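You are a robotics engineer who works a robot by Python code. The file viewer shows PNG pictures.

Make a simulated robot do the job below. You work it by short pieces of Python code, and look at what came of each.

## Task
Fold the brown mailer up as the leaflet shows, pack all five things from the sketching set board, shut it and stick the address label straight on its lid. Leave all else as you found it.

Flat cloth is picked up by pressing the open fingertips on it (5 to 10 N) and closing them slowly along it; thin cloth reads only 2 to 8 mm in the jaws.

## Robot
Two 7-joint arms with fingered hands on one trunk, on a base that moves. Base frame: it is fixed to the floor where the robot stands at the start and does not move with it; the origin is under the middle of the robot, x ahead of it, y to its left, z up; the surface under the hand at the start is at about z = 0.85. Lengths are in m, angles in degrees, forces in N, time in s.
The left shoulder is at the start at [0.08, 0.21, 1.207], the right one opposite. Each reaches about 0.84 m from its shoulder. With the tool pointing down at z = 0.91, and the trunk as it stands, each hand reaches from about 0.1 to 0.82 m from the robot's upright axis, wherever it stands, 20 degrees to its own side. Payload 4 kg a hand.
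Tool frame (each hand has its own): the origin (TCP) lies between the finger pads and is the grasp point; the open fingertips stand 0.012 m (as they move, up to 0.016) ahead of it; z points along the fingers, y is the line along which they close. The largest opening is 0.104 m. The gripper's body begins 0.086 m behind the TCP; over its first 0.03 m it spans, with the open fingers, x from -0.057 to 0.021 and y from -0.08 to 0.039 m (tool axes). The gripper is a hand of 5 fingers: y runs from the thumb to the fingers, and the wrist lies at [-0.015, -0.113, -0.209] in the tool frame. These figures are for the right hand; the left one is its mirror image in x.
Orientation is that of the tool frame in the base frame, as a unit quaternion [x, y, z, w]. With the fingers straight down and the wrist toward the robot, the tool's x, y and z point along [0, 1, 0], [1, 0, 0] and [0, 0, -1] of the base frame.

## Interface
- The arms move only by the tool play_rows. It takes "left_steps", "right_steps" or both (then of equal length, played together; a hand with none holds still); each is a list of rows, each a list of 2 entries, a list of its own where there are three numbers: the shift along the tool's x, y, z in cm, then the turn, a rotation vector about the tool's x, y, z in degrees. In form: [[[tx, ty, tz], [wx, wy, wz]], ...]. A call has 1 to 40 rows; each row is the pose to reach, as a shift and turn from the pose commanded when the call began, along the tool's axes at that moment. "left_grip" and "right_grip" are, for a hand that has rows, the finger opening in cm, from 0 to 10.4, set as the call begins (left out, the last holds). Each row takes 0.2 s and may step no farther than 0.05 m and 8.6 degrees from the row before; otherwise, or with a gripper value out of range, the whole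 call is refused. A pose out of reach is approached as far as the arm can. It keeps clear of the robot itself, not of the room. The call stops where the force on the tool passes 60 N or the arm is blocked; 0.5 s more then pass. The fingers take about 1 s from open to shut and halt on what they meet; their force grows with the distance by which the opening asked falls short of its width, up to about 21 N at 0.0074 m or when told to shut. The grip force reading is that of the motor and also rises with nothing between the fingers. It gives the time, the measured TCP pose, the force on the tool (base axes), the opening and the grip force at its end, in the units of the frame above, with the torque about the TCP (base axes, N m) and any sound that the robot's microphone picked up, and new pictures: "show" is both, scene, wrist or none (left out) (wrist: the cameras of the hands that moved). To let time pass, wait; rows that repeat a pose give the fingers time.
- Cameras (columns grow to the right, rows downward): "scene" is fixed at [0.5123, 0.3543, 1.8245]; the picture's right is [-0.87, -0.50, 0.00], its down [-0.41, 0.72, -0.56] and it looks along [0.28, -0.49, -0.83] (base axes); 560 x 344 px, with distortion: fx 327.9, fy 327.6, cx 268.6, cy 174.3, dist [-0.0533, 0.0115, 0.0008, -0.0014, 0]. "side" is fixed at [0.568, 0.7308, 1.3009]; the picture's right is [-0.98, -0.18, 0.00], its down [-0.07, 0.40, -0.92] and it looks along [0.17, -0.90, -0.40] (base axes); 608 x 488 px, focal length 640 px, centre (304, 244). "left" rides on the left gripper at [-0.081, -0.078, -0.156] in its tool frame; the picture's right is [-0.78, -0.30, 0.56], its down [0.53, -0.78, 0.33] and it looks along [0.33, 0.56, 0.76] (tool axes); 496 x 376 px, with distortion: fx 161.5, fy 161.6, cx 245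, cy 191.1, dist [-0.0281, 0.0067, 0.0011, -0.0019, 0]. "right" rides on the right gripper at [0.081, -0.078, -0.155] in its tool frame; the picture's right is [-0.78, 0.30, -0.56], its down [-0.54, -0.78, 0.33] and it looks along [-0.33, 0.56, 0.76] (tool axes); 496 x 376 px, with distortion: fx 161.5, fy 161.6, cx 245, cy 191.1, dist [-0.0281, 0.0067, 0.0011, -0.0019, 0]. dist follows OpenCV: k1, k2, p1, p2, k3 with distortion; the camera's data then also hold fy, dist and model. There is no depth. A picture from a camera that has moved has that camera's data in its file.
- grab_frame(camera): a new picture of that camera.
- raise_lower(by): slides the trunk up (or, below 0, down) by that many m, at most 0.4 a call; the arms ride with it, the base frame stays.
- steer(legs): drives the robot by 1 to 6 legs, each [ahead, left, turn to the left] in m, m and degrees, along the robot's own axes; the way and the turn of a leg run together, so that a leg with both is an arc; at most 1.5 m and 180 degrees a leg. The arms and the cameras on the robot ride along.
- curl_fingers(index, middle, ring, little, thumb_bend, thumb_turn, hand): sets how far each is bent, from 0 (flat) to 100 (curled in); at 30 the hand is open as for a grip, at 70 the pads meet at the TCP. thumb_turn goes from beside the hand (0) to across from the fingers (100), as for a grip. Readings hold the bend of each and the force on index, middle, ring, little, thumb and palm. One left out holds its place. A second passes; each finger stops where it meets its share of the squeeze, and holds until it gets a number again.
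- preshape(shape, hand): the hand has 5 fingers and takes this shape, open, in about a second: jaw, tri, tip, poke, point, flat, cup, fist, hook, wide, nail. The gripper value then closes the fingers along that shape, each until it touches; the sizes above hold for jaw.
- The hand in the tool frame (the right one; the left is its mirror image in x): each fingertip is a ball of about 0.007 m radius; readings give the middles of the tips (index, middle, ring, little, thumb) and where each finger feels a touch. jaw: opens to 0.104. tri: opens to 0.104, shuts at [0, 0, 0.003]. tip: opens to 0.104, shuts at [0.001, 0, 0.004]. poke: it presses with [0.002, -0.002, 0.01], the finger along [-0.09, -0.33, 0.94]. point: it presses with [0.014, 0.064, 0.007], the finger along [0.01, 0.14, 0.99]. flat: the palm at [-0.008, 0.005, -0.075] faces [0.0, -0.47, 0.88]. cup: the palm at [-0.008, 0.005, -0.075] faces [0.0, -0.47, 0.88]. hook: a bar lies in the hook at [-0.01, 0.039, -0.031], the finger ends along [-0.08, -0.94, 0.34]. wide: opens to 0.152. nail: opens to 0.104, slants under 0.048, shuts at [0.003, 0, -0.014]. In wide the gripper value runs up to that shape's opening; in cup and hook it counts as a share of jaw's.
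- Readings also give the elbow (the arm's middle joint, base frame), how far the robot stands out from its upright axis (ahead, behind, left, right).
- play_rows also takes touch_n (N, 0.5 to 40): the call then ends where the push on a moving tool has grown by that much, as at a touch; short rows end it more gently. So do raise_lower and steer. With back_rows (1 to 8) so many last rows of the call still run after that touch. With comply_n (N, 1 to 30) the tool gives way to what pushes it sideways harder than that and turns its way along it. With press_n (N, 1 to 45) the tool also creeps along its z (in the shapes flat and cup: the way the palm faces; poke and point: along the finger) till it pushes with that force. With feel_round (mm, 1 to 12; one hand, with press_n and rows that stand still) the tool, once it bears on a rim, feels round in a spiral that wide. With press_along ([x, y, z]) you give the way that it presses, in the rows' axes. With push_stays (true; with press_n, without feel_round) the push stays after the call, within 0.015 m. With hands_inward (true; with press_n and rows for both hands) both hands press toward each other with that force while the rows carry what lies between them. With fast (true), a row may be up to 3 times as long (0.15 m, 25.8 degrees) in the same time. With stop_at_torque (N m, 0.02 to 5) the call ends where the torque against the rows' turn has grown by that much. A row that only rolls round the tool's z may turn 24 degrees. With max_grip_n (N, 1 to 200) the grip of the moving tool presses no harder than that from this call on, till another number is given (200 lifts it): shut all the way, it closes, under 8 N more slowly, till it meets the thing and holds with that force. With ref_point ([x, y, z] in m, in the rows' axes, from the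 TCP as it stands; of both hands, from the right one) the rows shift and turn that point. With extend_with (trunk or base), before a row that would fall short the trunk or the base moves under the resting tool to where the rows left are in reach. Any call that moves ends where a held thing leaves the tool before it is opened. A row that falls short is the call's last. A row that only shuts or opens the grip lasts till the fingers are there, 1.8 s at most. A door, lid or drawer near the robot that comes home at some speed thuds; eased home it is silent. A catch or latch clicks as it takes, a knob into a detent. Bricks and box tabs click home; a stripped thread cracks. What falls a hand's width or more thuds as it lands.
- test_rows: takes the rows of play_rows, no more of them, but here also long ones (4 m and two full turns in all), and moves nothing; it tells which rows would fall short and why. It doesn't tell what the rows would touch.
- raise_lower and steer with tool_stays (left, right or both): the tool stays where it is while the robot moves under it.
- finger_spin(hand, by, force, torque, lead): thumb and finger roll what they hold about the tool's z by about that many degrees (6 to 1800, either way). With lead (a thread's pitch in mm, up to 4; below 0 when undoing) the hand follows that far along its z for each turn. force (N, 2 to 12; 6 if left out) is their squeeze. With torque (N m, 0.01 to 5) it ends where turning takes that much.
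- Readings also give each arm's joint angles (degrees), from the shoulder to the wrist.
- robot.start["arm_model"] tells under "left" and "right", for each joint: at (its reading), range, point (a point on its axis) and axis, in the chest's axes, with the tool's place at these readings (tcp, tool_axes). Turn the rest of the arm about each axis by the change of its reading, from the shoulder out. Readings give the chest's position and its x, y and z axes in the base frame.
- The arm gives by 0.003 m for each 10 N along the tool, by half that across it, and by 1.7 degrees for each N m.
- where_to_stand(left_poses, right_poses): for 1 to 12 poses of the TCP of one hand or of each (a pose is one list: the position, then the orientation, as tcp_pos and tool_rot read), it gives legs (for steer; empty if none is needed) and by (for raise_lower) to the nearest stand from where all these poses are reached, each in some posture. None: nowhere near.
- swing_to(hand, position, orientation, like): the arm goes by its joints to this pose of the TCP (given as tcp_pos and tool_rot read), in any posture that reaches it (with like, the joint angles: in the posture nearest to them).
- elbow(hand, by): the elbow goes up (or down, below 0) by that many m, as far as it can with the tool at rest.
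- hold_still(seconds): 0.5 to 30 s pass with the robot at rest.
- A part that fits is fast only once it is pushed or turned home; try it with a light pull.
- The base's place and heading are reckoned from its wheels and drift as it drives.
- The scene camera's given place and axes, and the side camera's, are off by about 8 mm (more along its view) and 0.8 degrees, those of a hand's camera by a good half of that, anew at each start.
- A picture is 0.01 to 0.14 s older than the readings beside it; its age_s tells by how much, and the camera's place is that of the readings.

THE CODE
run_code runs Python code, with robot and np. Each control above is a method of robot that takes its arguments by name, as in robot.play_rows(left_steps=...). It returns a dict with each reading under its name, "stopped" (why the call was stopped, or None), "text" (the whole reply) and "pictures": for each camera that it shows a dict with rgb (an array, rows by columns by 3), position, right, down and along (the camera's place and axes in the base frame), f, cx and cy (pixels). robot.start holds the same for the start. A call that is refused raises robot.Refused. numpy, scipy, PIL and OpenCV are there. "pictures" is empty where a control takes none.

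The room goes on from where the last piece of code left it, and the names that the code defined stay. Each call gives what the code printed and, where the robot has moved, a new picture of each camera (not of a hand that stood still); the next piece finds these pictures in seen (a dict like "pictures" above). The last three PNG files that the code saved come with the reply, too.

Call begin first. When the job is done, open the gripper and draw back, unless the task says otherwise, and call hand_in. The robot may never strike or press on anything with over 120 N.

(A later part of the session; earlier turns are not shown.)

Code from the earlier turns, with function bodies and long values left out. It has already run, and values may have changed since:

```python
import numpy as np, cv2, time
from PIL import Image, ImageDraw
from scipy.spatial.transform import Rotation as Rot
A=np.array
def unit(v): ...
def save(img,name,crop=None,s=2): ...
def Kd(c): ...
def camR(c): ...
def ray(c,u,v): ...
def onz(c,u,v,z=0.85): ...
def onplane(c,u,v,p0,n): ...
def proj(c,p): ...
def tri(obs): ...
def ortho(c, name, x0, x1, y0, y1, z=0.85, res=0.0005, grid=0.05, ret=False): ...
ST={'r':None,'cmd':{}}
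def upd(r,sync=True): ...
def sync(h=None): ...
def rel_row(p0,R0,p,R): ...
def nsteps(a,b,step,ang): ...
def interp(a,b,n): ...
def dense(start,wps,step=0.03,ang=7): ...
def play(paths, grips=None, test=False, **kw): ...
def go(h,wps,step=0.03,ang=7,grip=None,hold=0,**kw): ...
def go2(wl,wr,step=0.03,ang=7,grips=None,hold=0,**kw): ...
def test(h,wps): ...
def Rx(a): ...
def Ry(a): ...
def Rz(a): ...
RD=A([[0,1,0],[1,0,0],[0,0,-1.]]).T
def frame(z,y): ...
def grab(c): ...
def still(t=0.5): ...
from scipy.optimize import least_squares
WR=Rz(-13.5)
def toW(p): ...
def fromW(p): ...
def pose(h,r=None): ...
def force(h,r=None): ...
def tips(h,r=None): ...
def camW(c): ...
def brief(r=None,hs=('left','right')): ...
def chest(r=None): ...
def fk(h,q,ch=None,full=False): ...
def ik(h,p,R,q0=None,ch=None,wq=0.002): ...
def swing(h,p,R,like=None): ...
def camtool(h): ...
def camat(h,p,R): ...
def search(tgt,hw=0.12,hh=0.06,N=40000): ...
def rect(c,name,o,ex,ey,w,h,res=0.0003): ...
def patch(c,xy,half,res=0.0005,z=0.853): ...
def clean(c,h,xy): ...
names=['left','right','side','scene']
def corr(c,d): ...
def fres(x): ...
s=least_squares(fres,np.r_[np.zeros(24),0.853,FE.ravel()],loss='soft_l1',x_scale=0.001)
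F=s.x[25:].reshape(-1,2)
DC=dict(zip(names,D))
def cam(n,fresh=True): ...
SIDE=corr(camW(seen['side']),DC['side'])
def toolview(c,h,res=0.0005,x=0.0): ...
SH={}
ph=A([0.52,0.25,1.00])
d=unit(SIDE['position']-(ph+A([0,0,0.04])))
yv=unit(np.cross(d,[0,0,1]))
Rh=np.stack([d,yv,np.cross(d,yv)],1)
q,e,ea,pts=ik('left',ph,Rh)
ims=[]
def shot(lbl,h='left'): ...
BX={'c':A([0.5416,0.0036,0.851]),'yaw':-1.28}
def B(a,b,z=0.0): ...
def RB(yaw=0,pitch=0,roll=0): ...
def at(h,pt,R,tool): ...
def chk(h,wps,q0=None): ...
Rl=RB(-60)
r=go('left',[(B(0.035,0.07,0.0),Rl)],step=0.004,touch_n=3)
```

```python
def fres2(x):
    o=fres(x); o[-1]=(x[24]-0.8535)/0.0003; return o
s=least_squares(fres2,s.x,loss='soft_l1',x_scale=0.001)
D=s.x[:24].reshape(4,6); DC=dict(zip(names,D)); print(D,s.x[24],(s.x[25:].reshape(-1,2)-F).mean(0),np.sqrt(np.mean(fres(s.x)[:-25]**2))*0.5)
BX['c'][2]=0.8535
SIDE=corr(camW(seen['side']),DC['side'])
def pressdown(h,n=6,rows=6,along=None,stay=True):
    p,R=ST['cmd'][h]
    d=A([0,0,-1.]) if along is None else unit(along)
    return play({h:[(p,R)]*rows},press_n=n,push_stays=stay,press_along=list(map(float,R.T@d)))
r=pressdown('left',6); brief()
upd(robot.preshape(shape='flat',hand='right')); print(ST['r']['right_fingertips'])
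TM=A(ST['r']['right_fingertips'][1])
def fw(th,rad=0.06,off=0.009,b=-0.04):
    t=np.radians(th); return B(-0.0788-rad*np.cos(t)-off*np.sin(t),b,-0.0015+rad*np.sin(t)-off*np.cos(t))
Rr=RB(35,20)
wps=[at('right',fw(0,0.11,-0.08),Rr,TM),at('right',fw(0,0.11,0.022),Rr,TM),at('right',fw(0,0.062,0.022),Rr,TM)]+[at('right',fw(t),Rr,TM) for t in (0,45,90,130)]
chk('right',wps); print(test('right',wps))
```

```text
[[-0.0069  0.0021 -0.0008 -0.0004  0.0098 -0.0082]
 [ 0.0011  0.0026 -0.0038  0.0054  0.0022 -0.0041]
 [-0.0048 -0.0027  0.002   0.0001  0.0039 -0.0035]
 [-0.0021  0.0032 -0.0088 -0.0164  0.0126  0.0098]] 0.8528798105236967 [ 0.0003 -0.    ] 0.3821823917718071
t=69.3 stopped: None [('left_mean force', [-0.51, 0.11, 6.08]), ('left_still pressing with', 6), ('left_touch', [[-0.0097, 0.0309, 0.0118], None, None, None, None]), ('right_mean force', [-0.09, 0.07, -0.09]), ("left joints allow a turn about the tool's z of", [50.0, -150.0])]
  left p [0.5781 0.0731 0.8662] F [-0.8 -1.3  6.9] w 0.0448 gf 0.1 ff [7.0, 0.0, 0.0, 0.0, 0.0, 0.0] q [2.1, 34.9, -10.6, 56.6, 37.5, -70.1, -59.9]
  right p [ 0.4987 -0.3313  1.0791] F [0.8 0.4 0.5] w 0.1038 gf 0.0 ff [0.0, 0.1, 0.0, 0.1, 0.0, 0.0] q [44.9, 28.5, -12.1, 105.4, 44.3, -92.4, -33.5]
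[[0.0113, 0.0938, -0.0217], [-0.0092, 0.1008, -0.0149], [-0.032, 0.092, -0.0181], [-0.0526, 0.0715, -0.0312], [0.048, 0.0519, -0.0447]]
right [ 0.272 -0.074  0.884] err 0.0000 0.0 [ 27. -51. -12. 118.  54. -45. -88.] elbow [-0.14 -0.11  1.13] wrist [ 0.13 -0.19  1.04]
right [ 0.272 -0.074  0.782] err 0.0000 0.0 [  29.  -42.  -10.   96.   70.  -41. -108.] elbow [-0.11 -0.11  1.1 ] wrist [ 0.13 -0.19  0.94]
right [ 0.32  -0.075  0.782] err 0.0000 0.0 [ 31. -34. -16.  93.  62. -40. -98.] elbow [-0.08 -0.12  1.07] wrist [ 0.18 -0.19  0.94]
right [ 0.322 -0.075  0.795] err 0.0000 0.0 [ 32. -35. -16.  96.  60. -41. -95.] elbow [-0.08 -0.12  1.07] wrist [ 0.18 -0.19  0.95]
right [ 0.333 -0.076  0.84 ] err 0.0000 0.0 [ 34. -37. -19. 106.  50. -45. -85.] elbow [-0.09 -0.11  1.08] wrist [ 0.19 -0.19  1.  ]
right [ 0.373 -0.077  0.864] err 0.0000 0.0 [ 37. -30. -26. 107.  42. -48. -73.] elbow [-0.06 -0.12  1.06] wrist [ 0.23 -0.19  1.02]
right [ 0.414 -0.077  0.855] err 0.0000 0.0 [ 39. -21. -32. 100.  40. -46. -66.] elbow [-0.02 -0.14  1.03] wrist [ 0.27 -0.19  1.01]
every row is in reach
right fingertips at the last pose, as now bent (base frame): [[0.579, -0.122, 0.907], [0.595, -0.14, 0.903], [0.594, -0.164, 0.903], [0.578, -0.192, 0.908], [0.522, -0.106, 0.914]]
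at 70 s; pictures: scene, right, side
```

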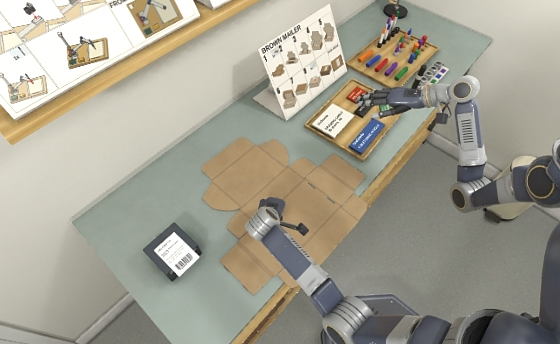

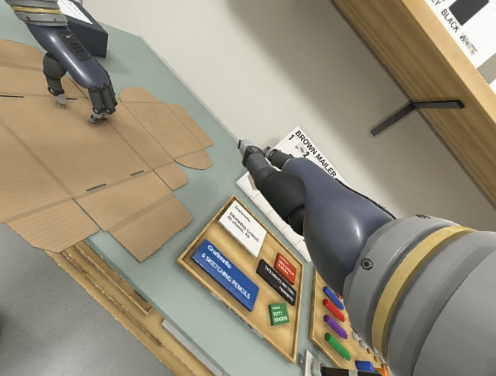

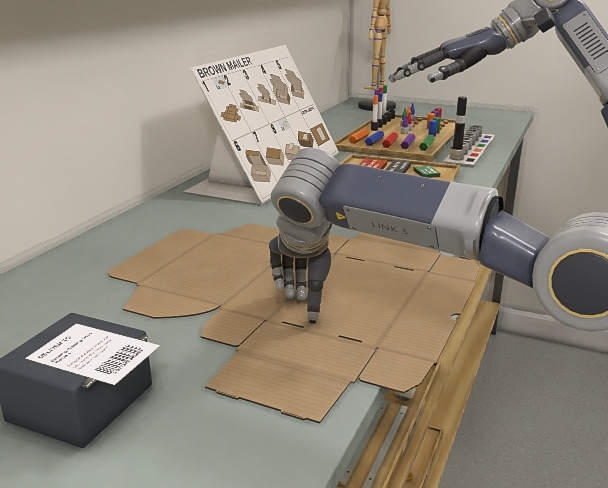

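```python
TR=A(ST['r']['right_fingertips'][2])
b0=-0.05
r=go('right',[at('right',fw(0,0.11,-0.10,b0),Rr,TR)],step=0.03); 
r=go('right',[at('right',fw(0,0.11,0.024,b0),Rr,TR),at('right',fw(0,0.060,0.024,b0),Rr,TR)],step=0.01,touch_n=3); brief(); print(tips('right'))
save(cam('side'),'a.png',crop=(250,200,608,488),s=3)
if not r['stopped']:
    r=go('right',[at('right',fw(t,b=b0),Rr,TR) for t in range(0,46,5)],step=0.005,hold=3); brief()
save(cam('side'),'b.png',crop=(250,200,608,488),s=3)
```

```text
t=82.4 stopped: None [('left_still pressing with', 6), ('left_touch', [[-0.0096, 0.0317, 0.0116], None, None, None, [-0.0039, -0.0343, 0.0114]]), ('right_touch', [None, [-0.0126, 0.0923, -0.0442], None, None, None]), ("right joints allow a turn about the tool's z of", [30.0, -160.0])]
  left p [0.5771 0.074  0.8646] F [0.6 0.9 5. ] w 0.0462 gf 0.1 ff [3.4, 0.0, 0.0, 0.0, 1.8, 0.0] q [2.1, 35.0, -10.7, 56.4, 37.2, -70.1, -59.7]
  right p [ 0.3164 -0.0629  0.7784] F [-0.9 -0.7 -1.3] w 0.096 gf 0.0 ff [0.1, 1.0, 0.0, 0.1, 0.1, 0.0] q [-14.9, -31.1, -2.4, 93.1, 65.1, -14.8, -75.0]
[[ 0.3791 -0.0078  0.834 ]
 [ 0.3987 -0.0206  0.8324]
 [ 0.4035 -0.0436  0.8348]
 [ 0.3945 -0.0751  0.835 ]
 [ 0.3248 -0.0093  0.8416]]
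t=87.7 stopped: None [('left_mean force', [1.79, -0.89, 7.0]), ('left_still pressing with', 6), ('left_touch', [[-0.0101, 0.03, 0.0115], None, None, None, [-0.0033, -0.0343, 0.0114]]), ('right_mean force', [-1.89, -0.27, -2.29]), ('right_touch', [None, [-0.0123, 0.0951, -0.0435], [-0.0328, 0.0819, -0.0499], None, None]), ("right joints allow a turn about the tool's z of", [20.0, -160.0])]
  left p [0.5798 0.0732 0.874 ] F [ 2.  -0.7  6.5] w 0.0473 gf 0.1 ff [2.0, 0.0, 0.0, 0.0, 4.6, 0.1] q [2.1, 35.4, -10.8, 57.9, 36.8, -71.4, -58.6]
  right p [ 0.3275 -0.0633  0.8396] F [-1.  -0.4 -2. ] w 0.096 gf 0.0 ff [0.0, 1.5, 1.2, 0.0, 0.1, 0.0] q [-2.6, -33.6, -7.1, 105.9, 45.6, -26.6, -60.2]
at 88 s; pictures: scene, right, left, side, a.png, b.png
```

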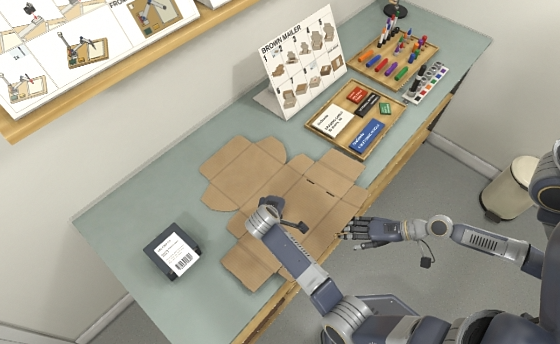

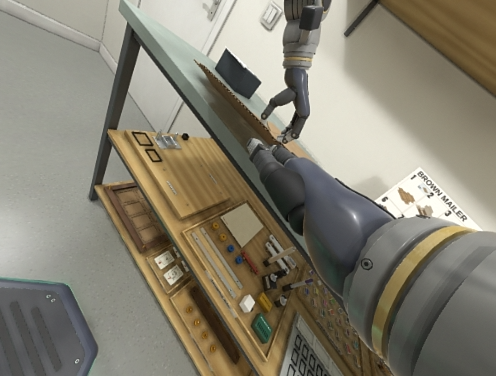

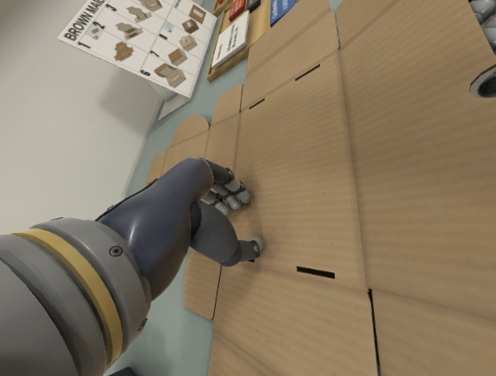

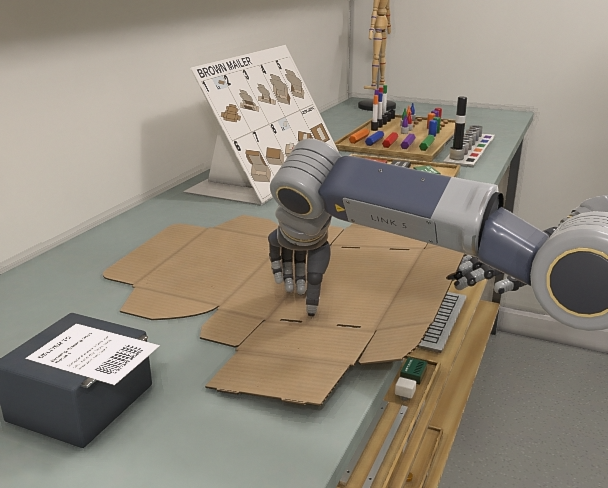

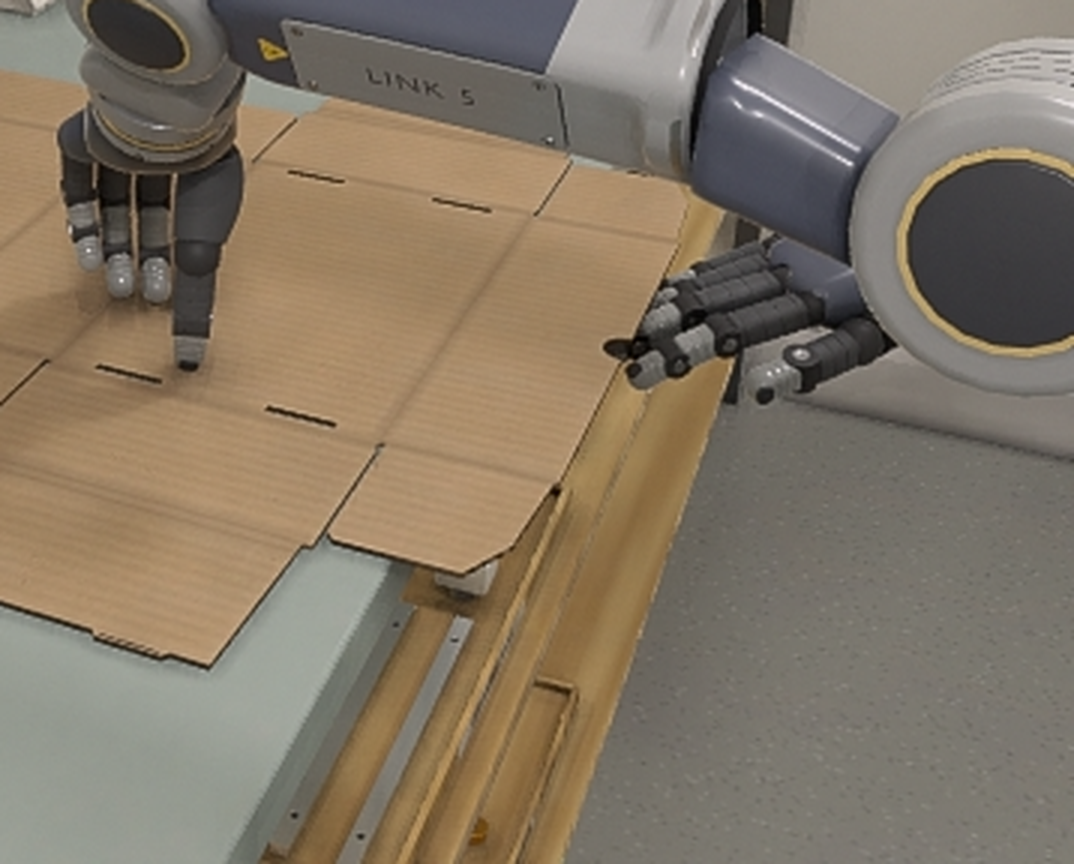

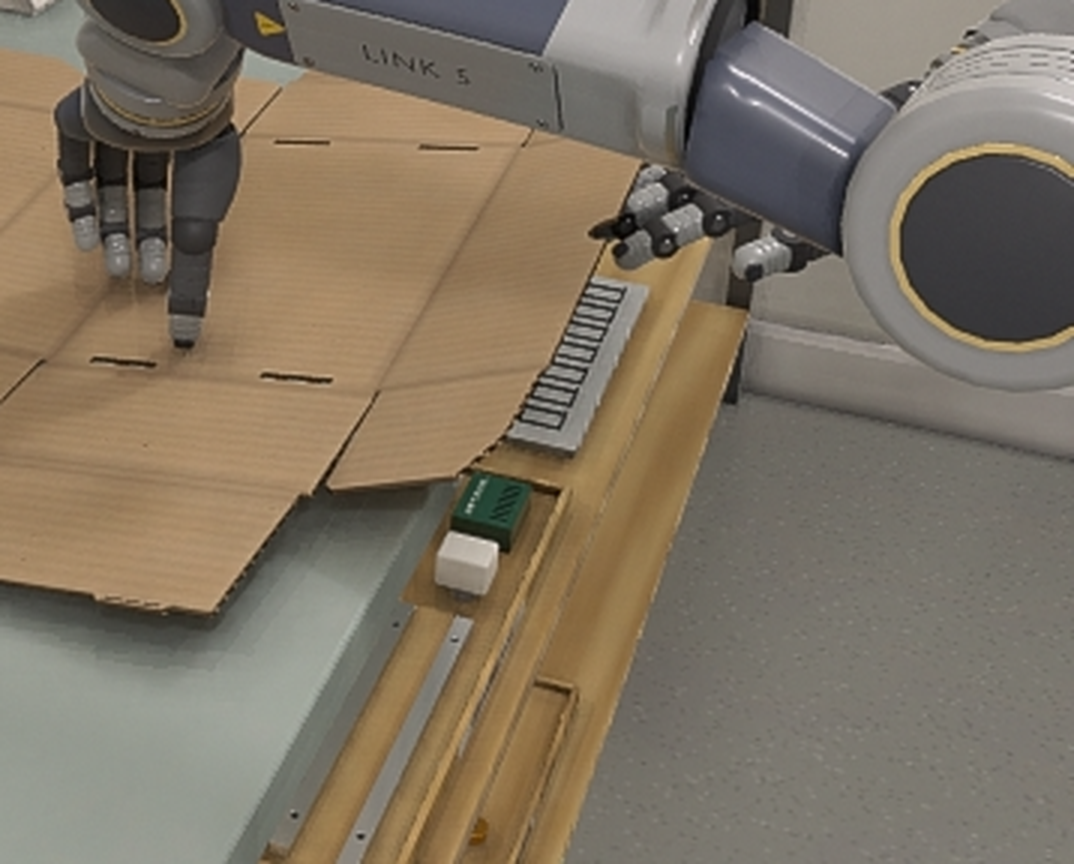

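```python
r=go('right',[at('right',fw(t,b=b0),Rr,TR) for t in range(45,-1,-15)]+[at('right',fw(0,0.06,0.03,b0),Rr,TR)],step=0.01); brief()
sync('left'); p,R=ST['cmd']['left']
r=go('left',[(p+A([0,0,0.03]),R)],step=0.01)
Rl=RB(-80)
chk('left',[(B(0.008,0.06,0.01),Rl)])
r=go('left',[(B(0.008,0.06,0.03),Rl)])
save(cam('right'),'a.png',s=3)
ortho(cam('left'),'b.png',0.35,0.8,-0.32,0.32,z=0.8535,res=0.0005)
```

```text
t=90.9 stopped: None [('left_still pressing with', 6), ('left_touch', [[-0.0098, 0.0305, 0.0124], None, None, None, [-0.0038, -0.0346, 0.0123]]), ("right joints allow a turn about the tool's z of", [30.0, -160.0])]
  left p [0.5764 0.0754 0.8647] F [-1.2  0.6  5.2] w 0.0461 gf 0.1 ff [2.4, 0.0, 0.0, 0.0, 3.3, 0.0] q [2.0, 35.1, -10.7, 56.5, 37.1, -70.2, -59.5]
  right p [ 0.3155 -0.0627  0.7734] F [ 0.1 -0.2  0.6] w 0.096 gf 0.0 ff [0.0, 0.0, 0.0, 0.1, 0.0, 0.0] q [-15.9, -30.8, -2.0, 91.7, 68.8, -13.8, -78.1]
left [0.551 0.063 0.864] err 0.0000 0.0 [  2.  38. -12.  51.  44. -79. -78.] elbow [0.25 0.22 1.06] wrist [0.55 0.18 1.07]
at 94 s; pictures: scene, right, left, side, a.png, b.png
```

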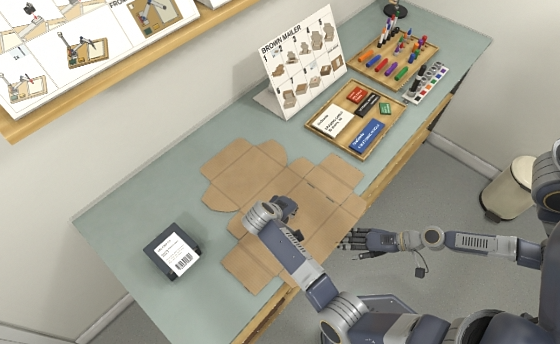

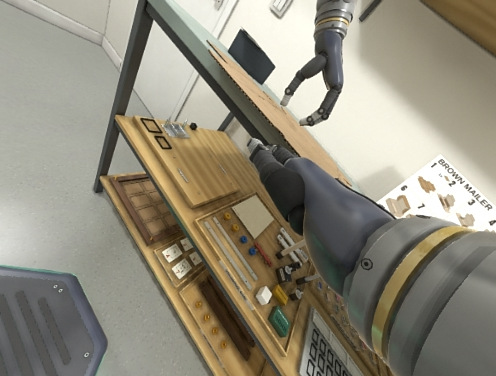

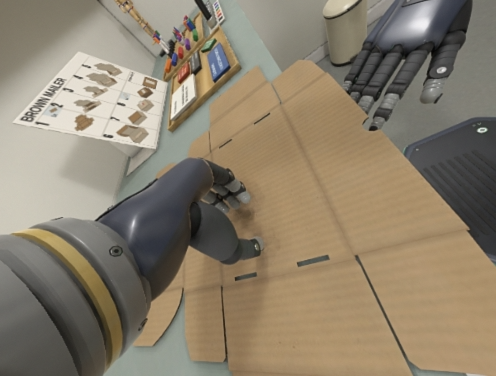

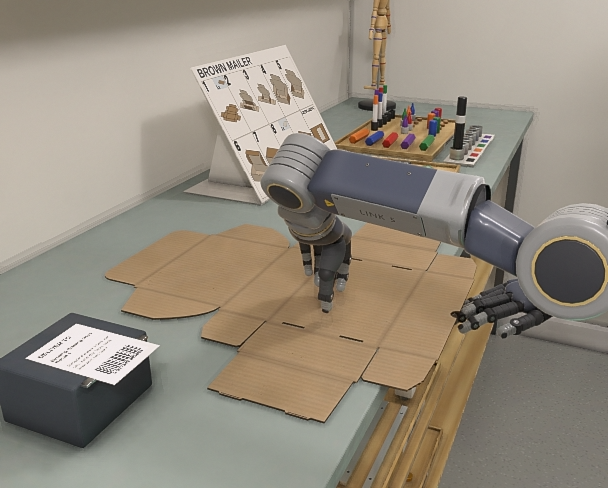

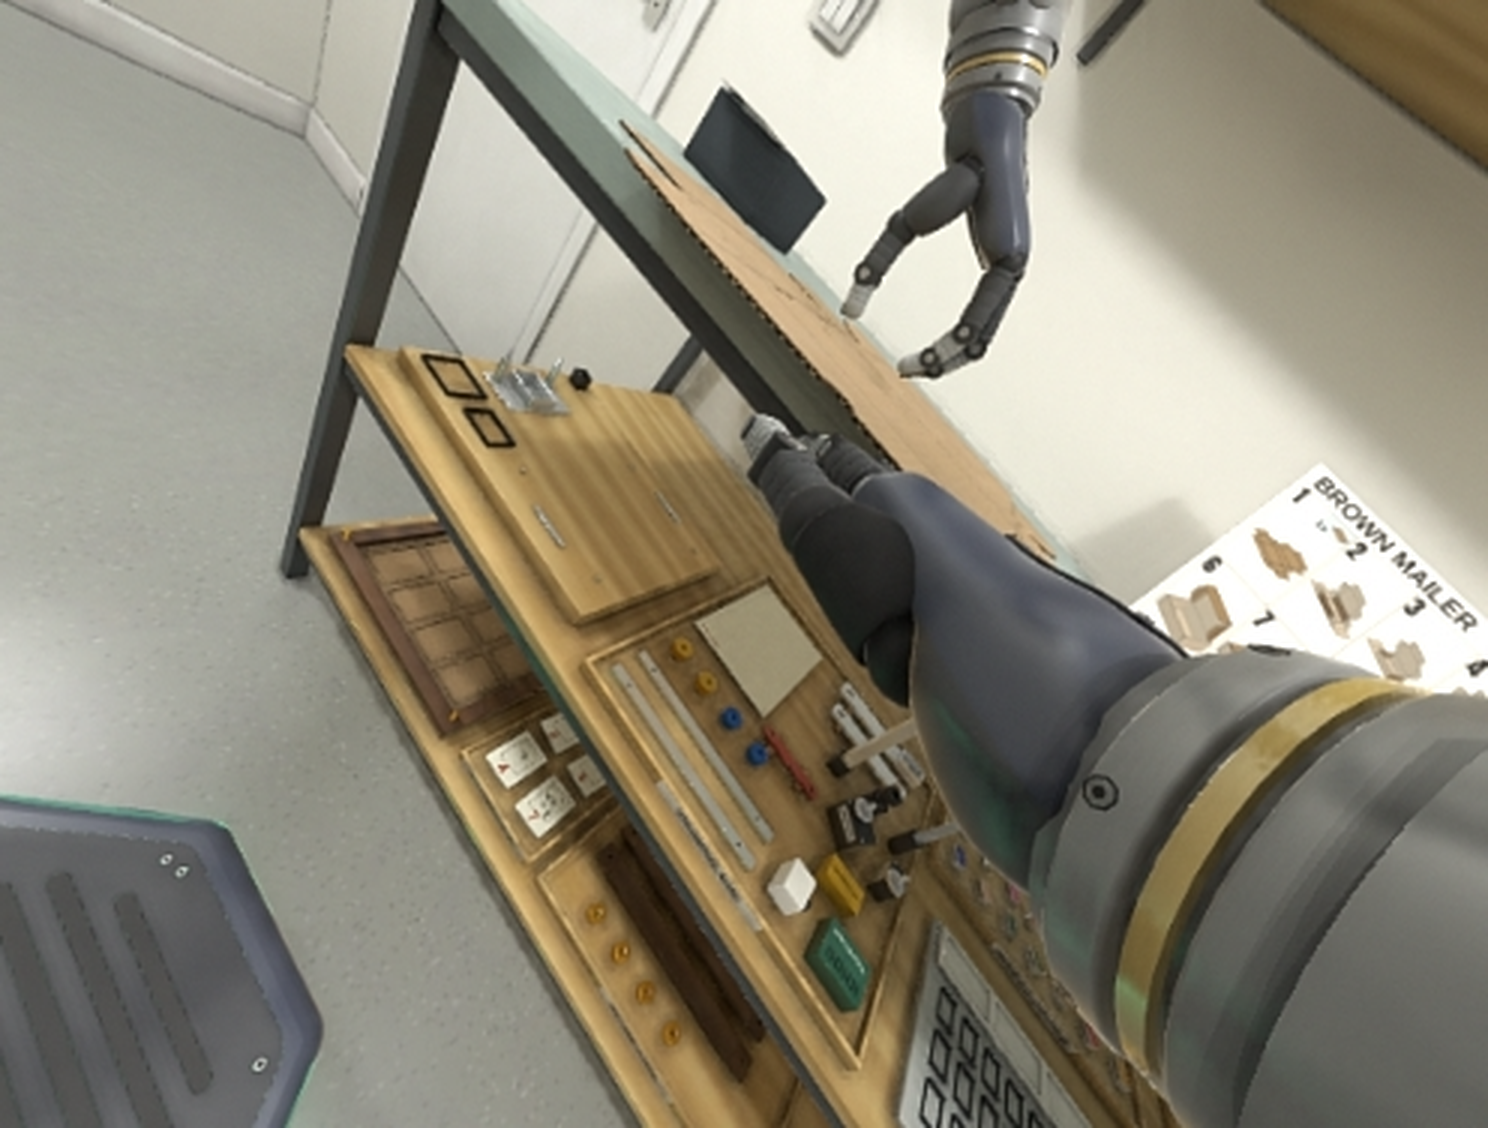

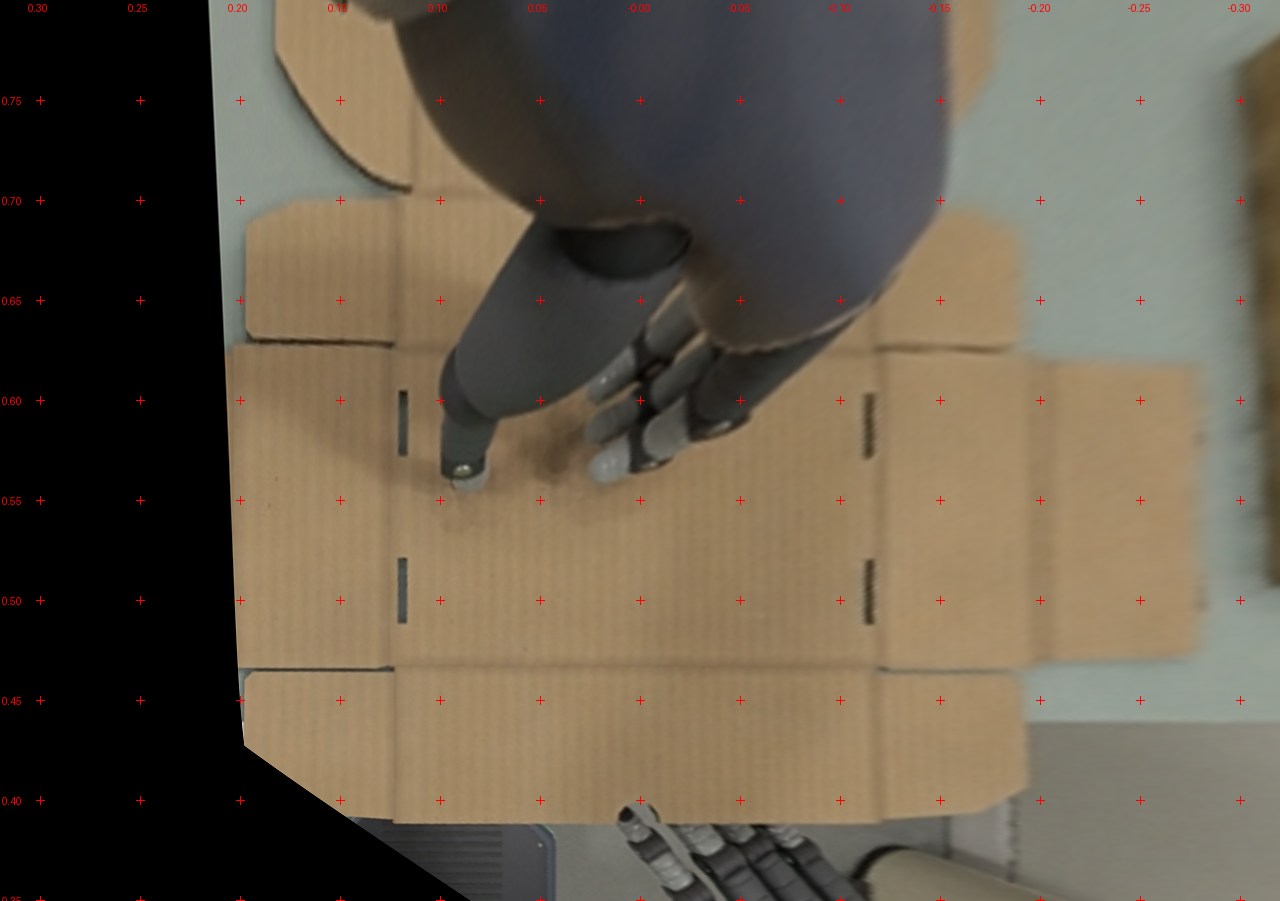

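```python
lib4=r'''
HA=0.0788;HB=0.124
def mir(pl): return [(a,-b) for a,b in pl]
PAN={}
def addp(n,par,pt,ax,poly): PAN[n]=(par,A([pt[0],pt[1],-0.0015]),A([ax[0],ax[1],0.]),A([(a,b,0) for a,b in poly]))
addp('base',None,(0,0),(1,0),[(-HA,-HB),(-HA,HB),(HA,HB),(HA,-HB)])
addp('F','base',(-HA,0),(0,1),[(-HA,-.1205),(-HA,.1205),(-.156,.1205),(-.156,-.1205)])
addp('K','base',(HA,0),(0,-1),[(HA,-.1195),(HA,.1195),(.157,.1195),(.157,-.1195)])
addp('lid','K',(.157,0),(0,-1),[(.157,-.112),(.157,.112),(.3095,.112),(.3095,-.112)])
addp('T','lid',(.3095,0),(0,-1),[(.3095,-.1075),(.3095,.1075),(.365,.1075),(.377,.101),(.381,.09),(.381,-.09),(.377,-.101),(.365,-.1075)])
for sd,sg in (('L',1),('R',-1)):
    m=(lambda x:x) if sg>0 else mir
    addp('F'+sd,'F',(0,sg*.1205),(sg,0),m([(-.0825,.1205),(-.0825,.195),(-.138,.195),(-.151,.172),(-.155,.1205)]))
    addp('K'+sd,'K',(0,sg*.1195),(sg,0),m([(.0825,.1195),(.0825,.195),(.138,.195),(.151,.172),(.155,.1195)]))
    addp('D'+sd,'lid',(0,sg*.112),(sg,0),m([(.159,.112),(.173,.143),(.195,.164),(.228,.181),(.278,.181),(.302,.112)]))
    addp('S'+sd,'base',(0,sg*HB),(sg,0),m([(-.0805,HB),(.0805,HB),(.0805,.2016),(-.0805,.2016)]))
    addp('M'+sd,'S'+sd,(0,sg*.2016),(sg,0),m([(-.0765,.2016),(.0765,.2016),(.0765,.2086),(-.0765,.2086)]))
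    addp('I'+sd,'M'+sd,(0,sg*.2086),(sg,0),m([(-.0765,.2086),(.0765,.2086),(.0735,.2846),(-.0735,.2846)]))
ANG={k:0.0 for k in PAN}
def panT(n,ang=None,bx=None):
    ang={**ANG,**(ang or {})}; bx=bx or BX
    par,pt,ax,poly=PAN[n]
    if par is None: return Rz(bx['yaw'])@bx.get('tilt',np.eye(3)),A(bx['c'],float)
    R,t=panT(par,ang,bx); Ri=Rot.from_rotvec(ax*np.radians(ang[n])).as_matrix()
    return R@Ri,R@(pt-Ri@pt)+t
def PP(n,a,b,z=0.0,bx=None,**ang):
    R,t=panT(n,ang,bx); return R@A([a,b,z])+t
def wire(ang=None,bx=None):
    out={}
    for n in PAN:
        R,t=panT(n,ang,bx); out[n]=PAN[n][3]@R.T+t
    return out
def overlay(c,name=None,ang=None,crop=None,s=3,bx=None,pts=None,only=None):
    im=Image.fromarray(c['rgb']); crop=crop or (0,0,im.width,im.height); im=im.crop(crop); im=im.resize((int(im.width*s),int(im.height*s)),Image.LANCZOS); D=ImageDraw.Draw(im)
    f=lambda uv:(uv+0.5-A(crop[:2]))*s
    for n,pl in wire(ang,bx).items():
        if only is not None and n not in only: continue
        for i in range(len(pl)):
            seg=np.linspace(pl[i],pl[(i+1)%len(pl)],14)
            q=(seg-c['position'])@camR(c); ok=(q[:,2]>0.02)&(np.hypot(q[:,0],q[:,1])<2.3*q[:,2])
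            if ok.sum()>1: D.line([tuple(x) for x in f(proj(c,seg[ok]))],fill=(0,60,255),width=1)
    if pts is not None:
        for x in f(proj(c,pts)): D.ellipse([x[0]-3,x[1]-3,x[0]+3,x[1]+3],outline=(255,0,0))
    if name: im.save(name)
    return im
def forces(h):
    r=ST['r']; return np.round(force(h),1),r[h+'_finger forces']
'''
open('lib4.py','w').write(lib4); exec(lib4)
BX['c'][:2]=[0.546,0.002]; BX['yaw']=-0.25
p,R=ST['cmd']['left']
r=go('left',[(p-A([0,0,0.03]),R)],step=0.004,touch_n=3)
r=pressdown('left',18,rows=8); brief(hs=['left'])
for t1 in (15,30,45,60,75,90):
    r=go('right',[at('right',fw(t,b=b0),Rr,TR) for t in range(t1-15,t1+1,5)],step=0.006,hold=3)
    print(t1,np.round(A(r['right_mean force'])@WR,2),r['right_finger forces'],pose('left')[0],r['stopped'])
    if pose('left')[0][2]>0.869: break
overlay(cam('left'),'a.png',{'F':90}); overlay(cam('side'),'b.png',{'F':90},crop=(90,150,520,440));
```

```text
t=97.7 stopped: None [('left_mean force', [-1.19, 1.45, 15.99]), ('left_still pressing with', 18), ('left_touch', [[-0.0105, 0.031, 0.0124], None, None, None, [-0.0038, -0.0354, 0.0114]]), ('right_mean force', [-0.04, -0.04, -0.08]), ("left joints allow a turn about the tool's z of", [40.0, -180.0])]
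  left p [0.5513 0.0621 0.8647] F [-2.4  2.4 16.4] w 0.0463 gf 0.1 ff [5.2, 0.0, 0.0, 0.0, 12.3, 0.0] q [2.2, 38.3, -12.7, 51.4, 43.8, -78.9, -77.1]
15 [-0.57 -0.85 -3.69] [0.1, 3.9, 0.1, 0.1, 0.0, 0.0] [0.5516 0.062  0.8647] None
30 [-0.88 -0.57 -4.09] [0.0, 2.8, 0.9, 0.1, 0.1, 0.0] [0.5533 0.0611 0.8655] None
45 [-2.38 -0.77 -3.49] [0.0, 0.4, 2.8, 0.1, 0.0, 0.0] [0.5542 0.0595 0.8652] None
60 [-3.2  -0.34 -3.73] [0.0, 0.0, 4.6, 0.0, 0.1, 0.0] [0.5547 0.0609 0.8656] None
75 [-2.9  -0.04 -2.1 ] [0.0, 0.0, 2.7, 0.0, 0.0, 0.0] [0.5549 0.0608 0.866 ] None
90 [-3.05  0.46  0.72] [0.0, 0.1, 3.2, 0.0, 0.1, 0.1] [0.5549 0.0607 0.866 ] None
at 110 s; pictures: scene, right, left, side, a.png, b.png
```

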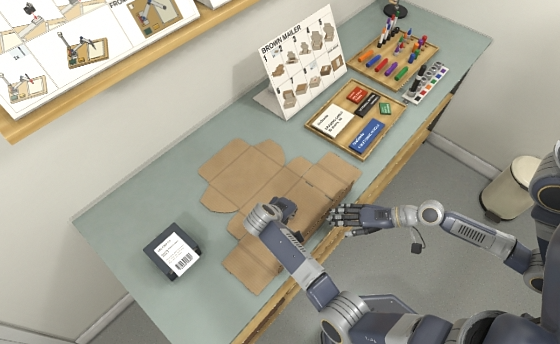

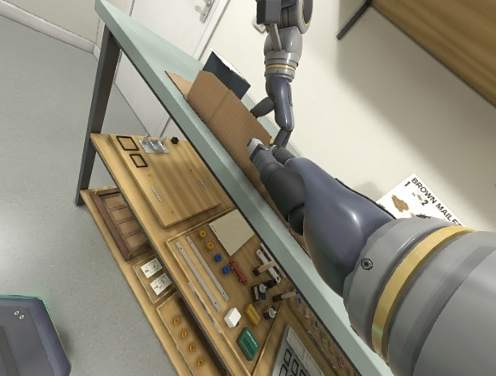

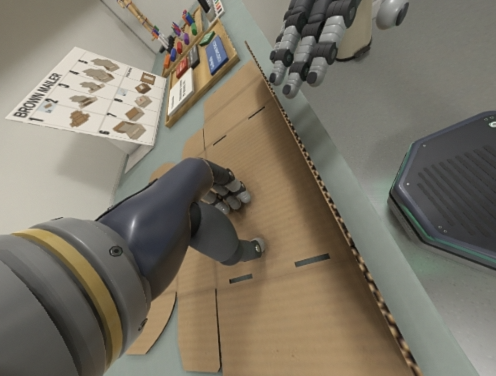

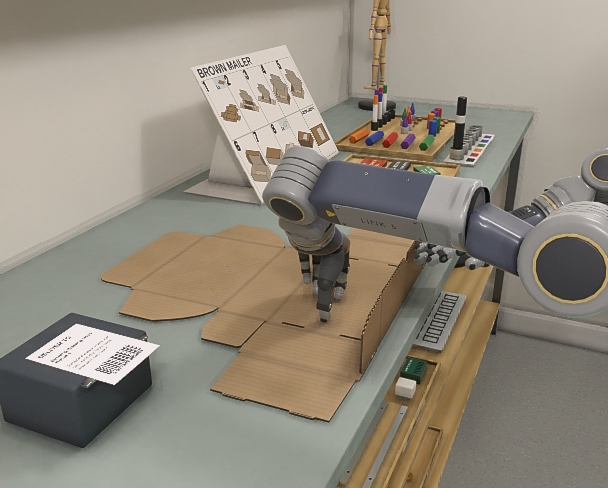

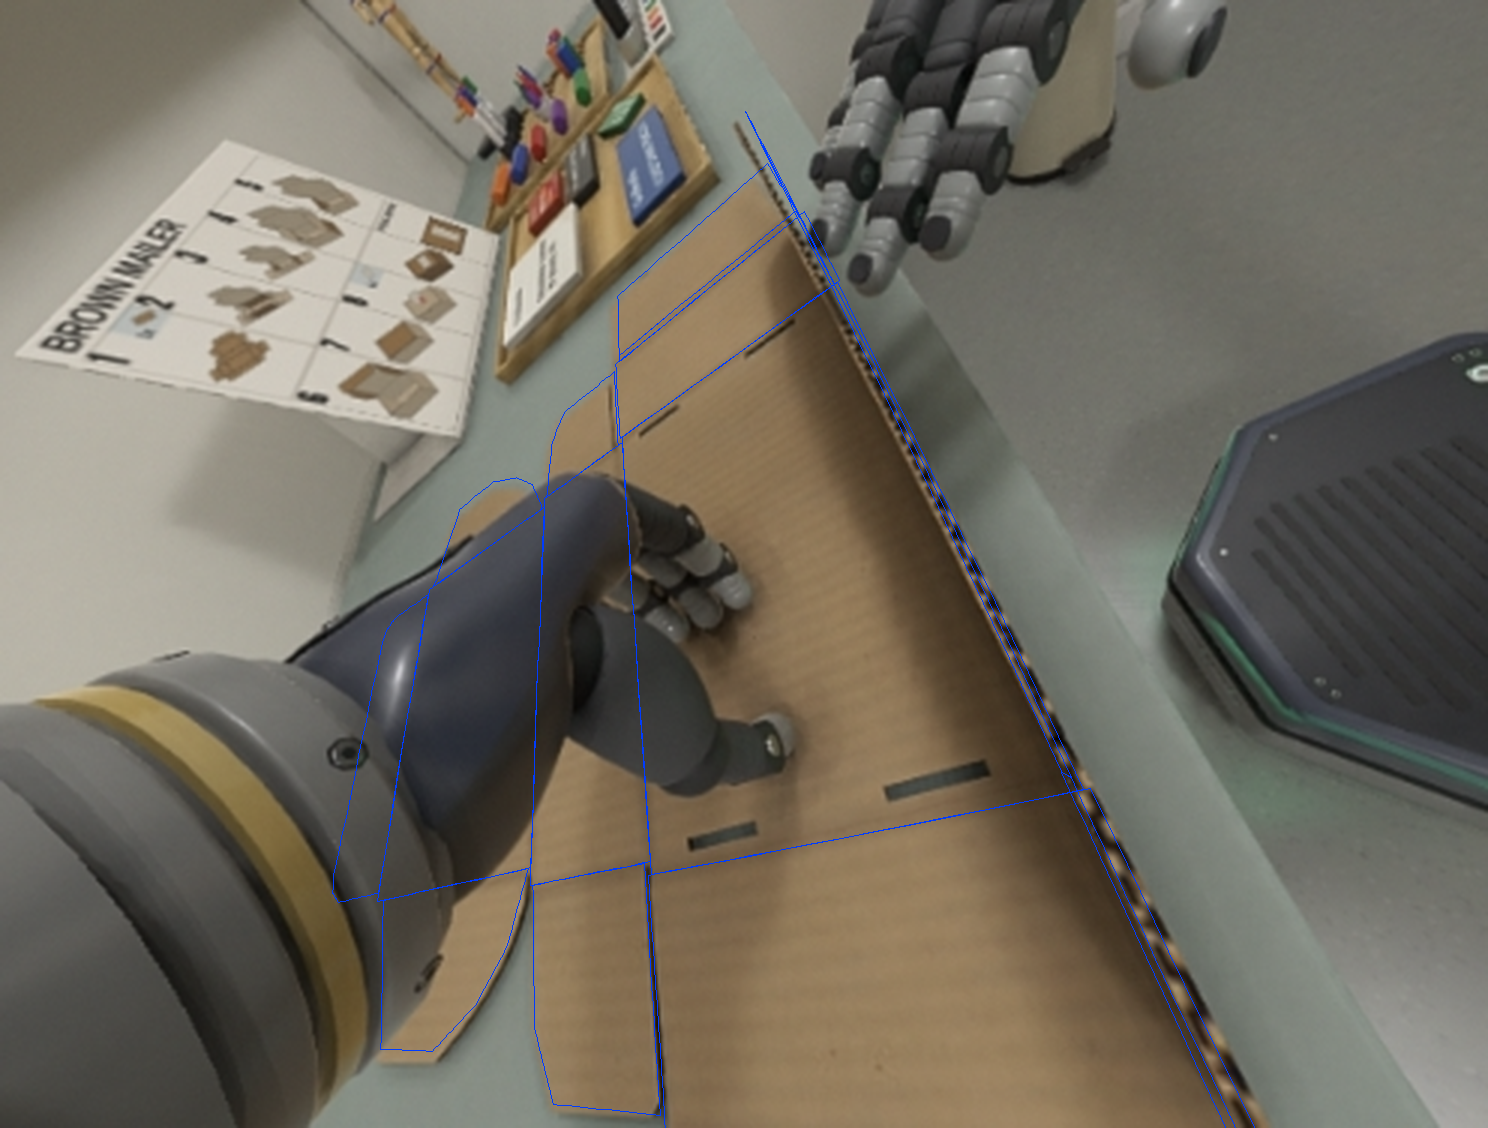

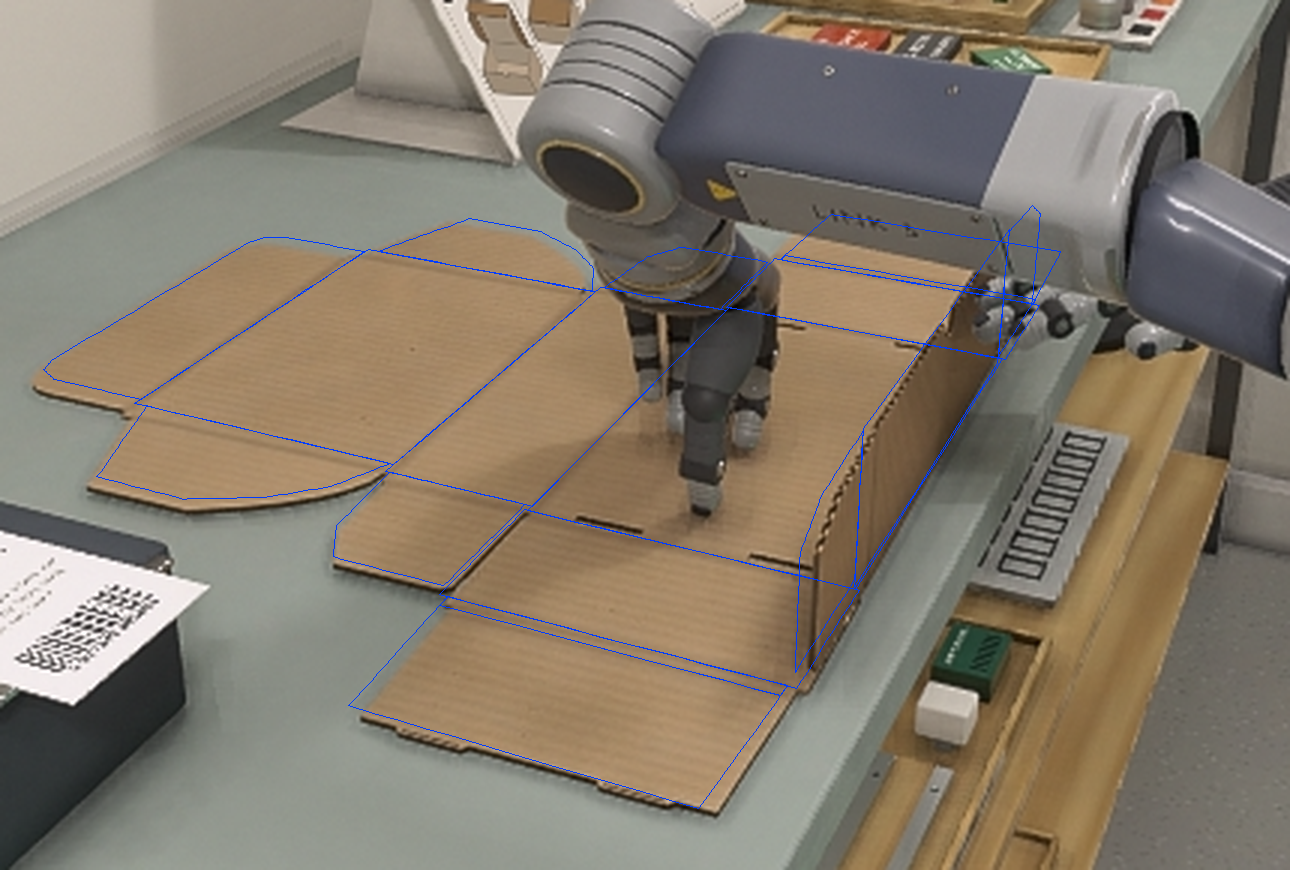

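```python
for t1 in range(85,20,-5):
    r=go('right',[at('right',fw(t1,b=b0),Rr,TR)],step=0.006,hold=2)
    print(t1,np.round(A(r['right_mean force'])@WR,2),r['right_finger forces'],r['stopped'])
    if max(r['right_finger forces'])<0.15: break
r=go('right',[at('right',fw(t1-15,b=b0),Rr,TR)],step=0.006,hold=8)
BX['c'][:2]=[0.547,0.002]; BX['yaw']=0.8
overlay(cam('left'),'a.png',{'F':t1}); overlay(cam('side'),'b.png',{'F':t1},crop=(90,150,520,440));
```

```text
85 [-2.71  0.5   0.22] [0.0, 0.0, 2.1, 0.1, 0.0, 0.0] None
80 [-1.76  0.16  0.62] [0.0, 0.0, 2.6, 0.0, 0.0, 0.1] None
75 [-1.53 -0.34  0.19] [0.1, 0.1, 2.1, 0.0, 0.0, 0.0] None
70 [-0.93 -0.06 -0.66] [0.0, 0.1, 1.4, 0.0, 0.0, 0.1] None
65 [-0.95  0.1  -0.66] [0.0, 0.0, 1.5, 0.0, 0.0, 0.0] None
60 [-0.94  0.06 -0.62] [0.1, 0.1, 1.1, 0.0, 0.1, 0.0] None
55 [-0.97 -0.02 -0.69] [0.0, 0.0, 0.9, 0.0, 0.0, 0.1] None
50 [ 0.13 -0.2  -0.35] [0.0, 0.0, 0.0, 0.0, 0.0, 0.0] None
at 122 s; pictures: scene, right, side, a.png, b.png
```

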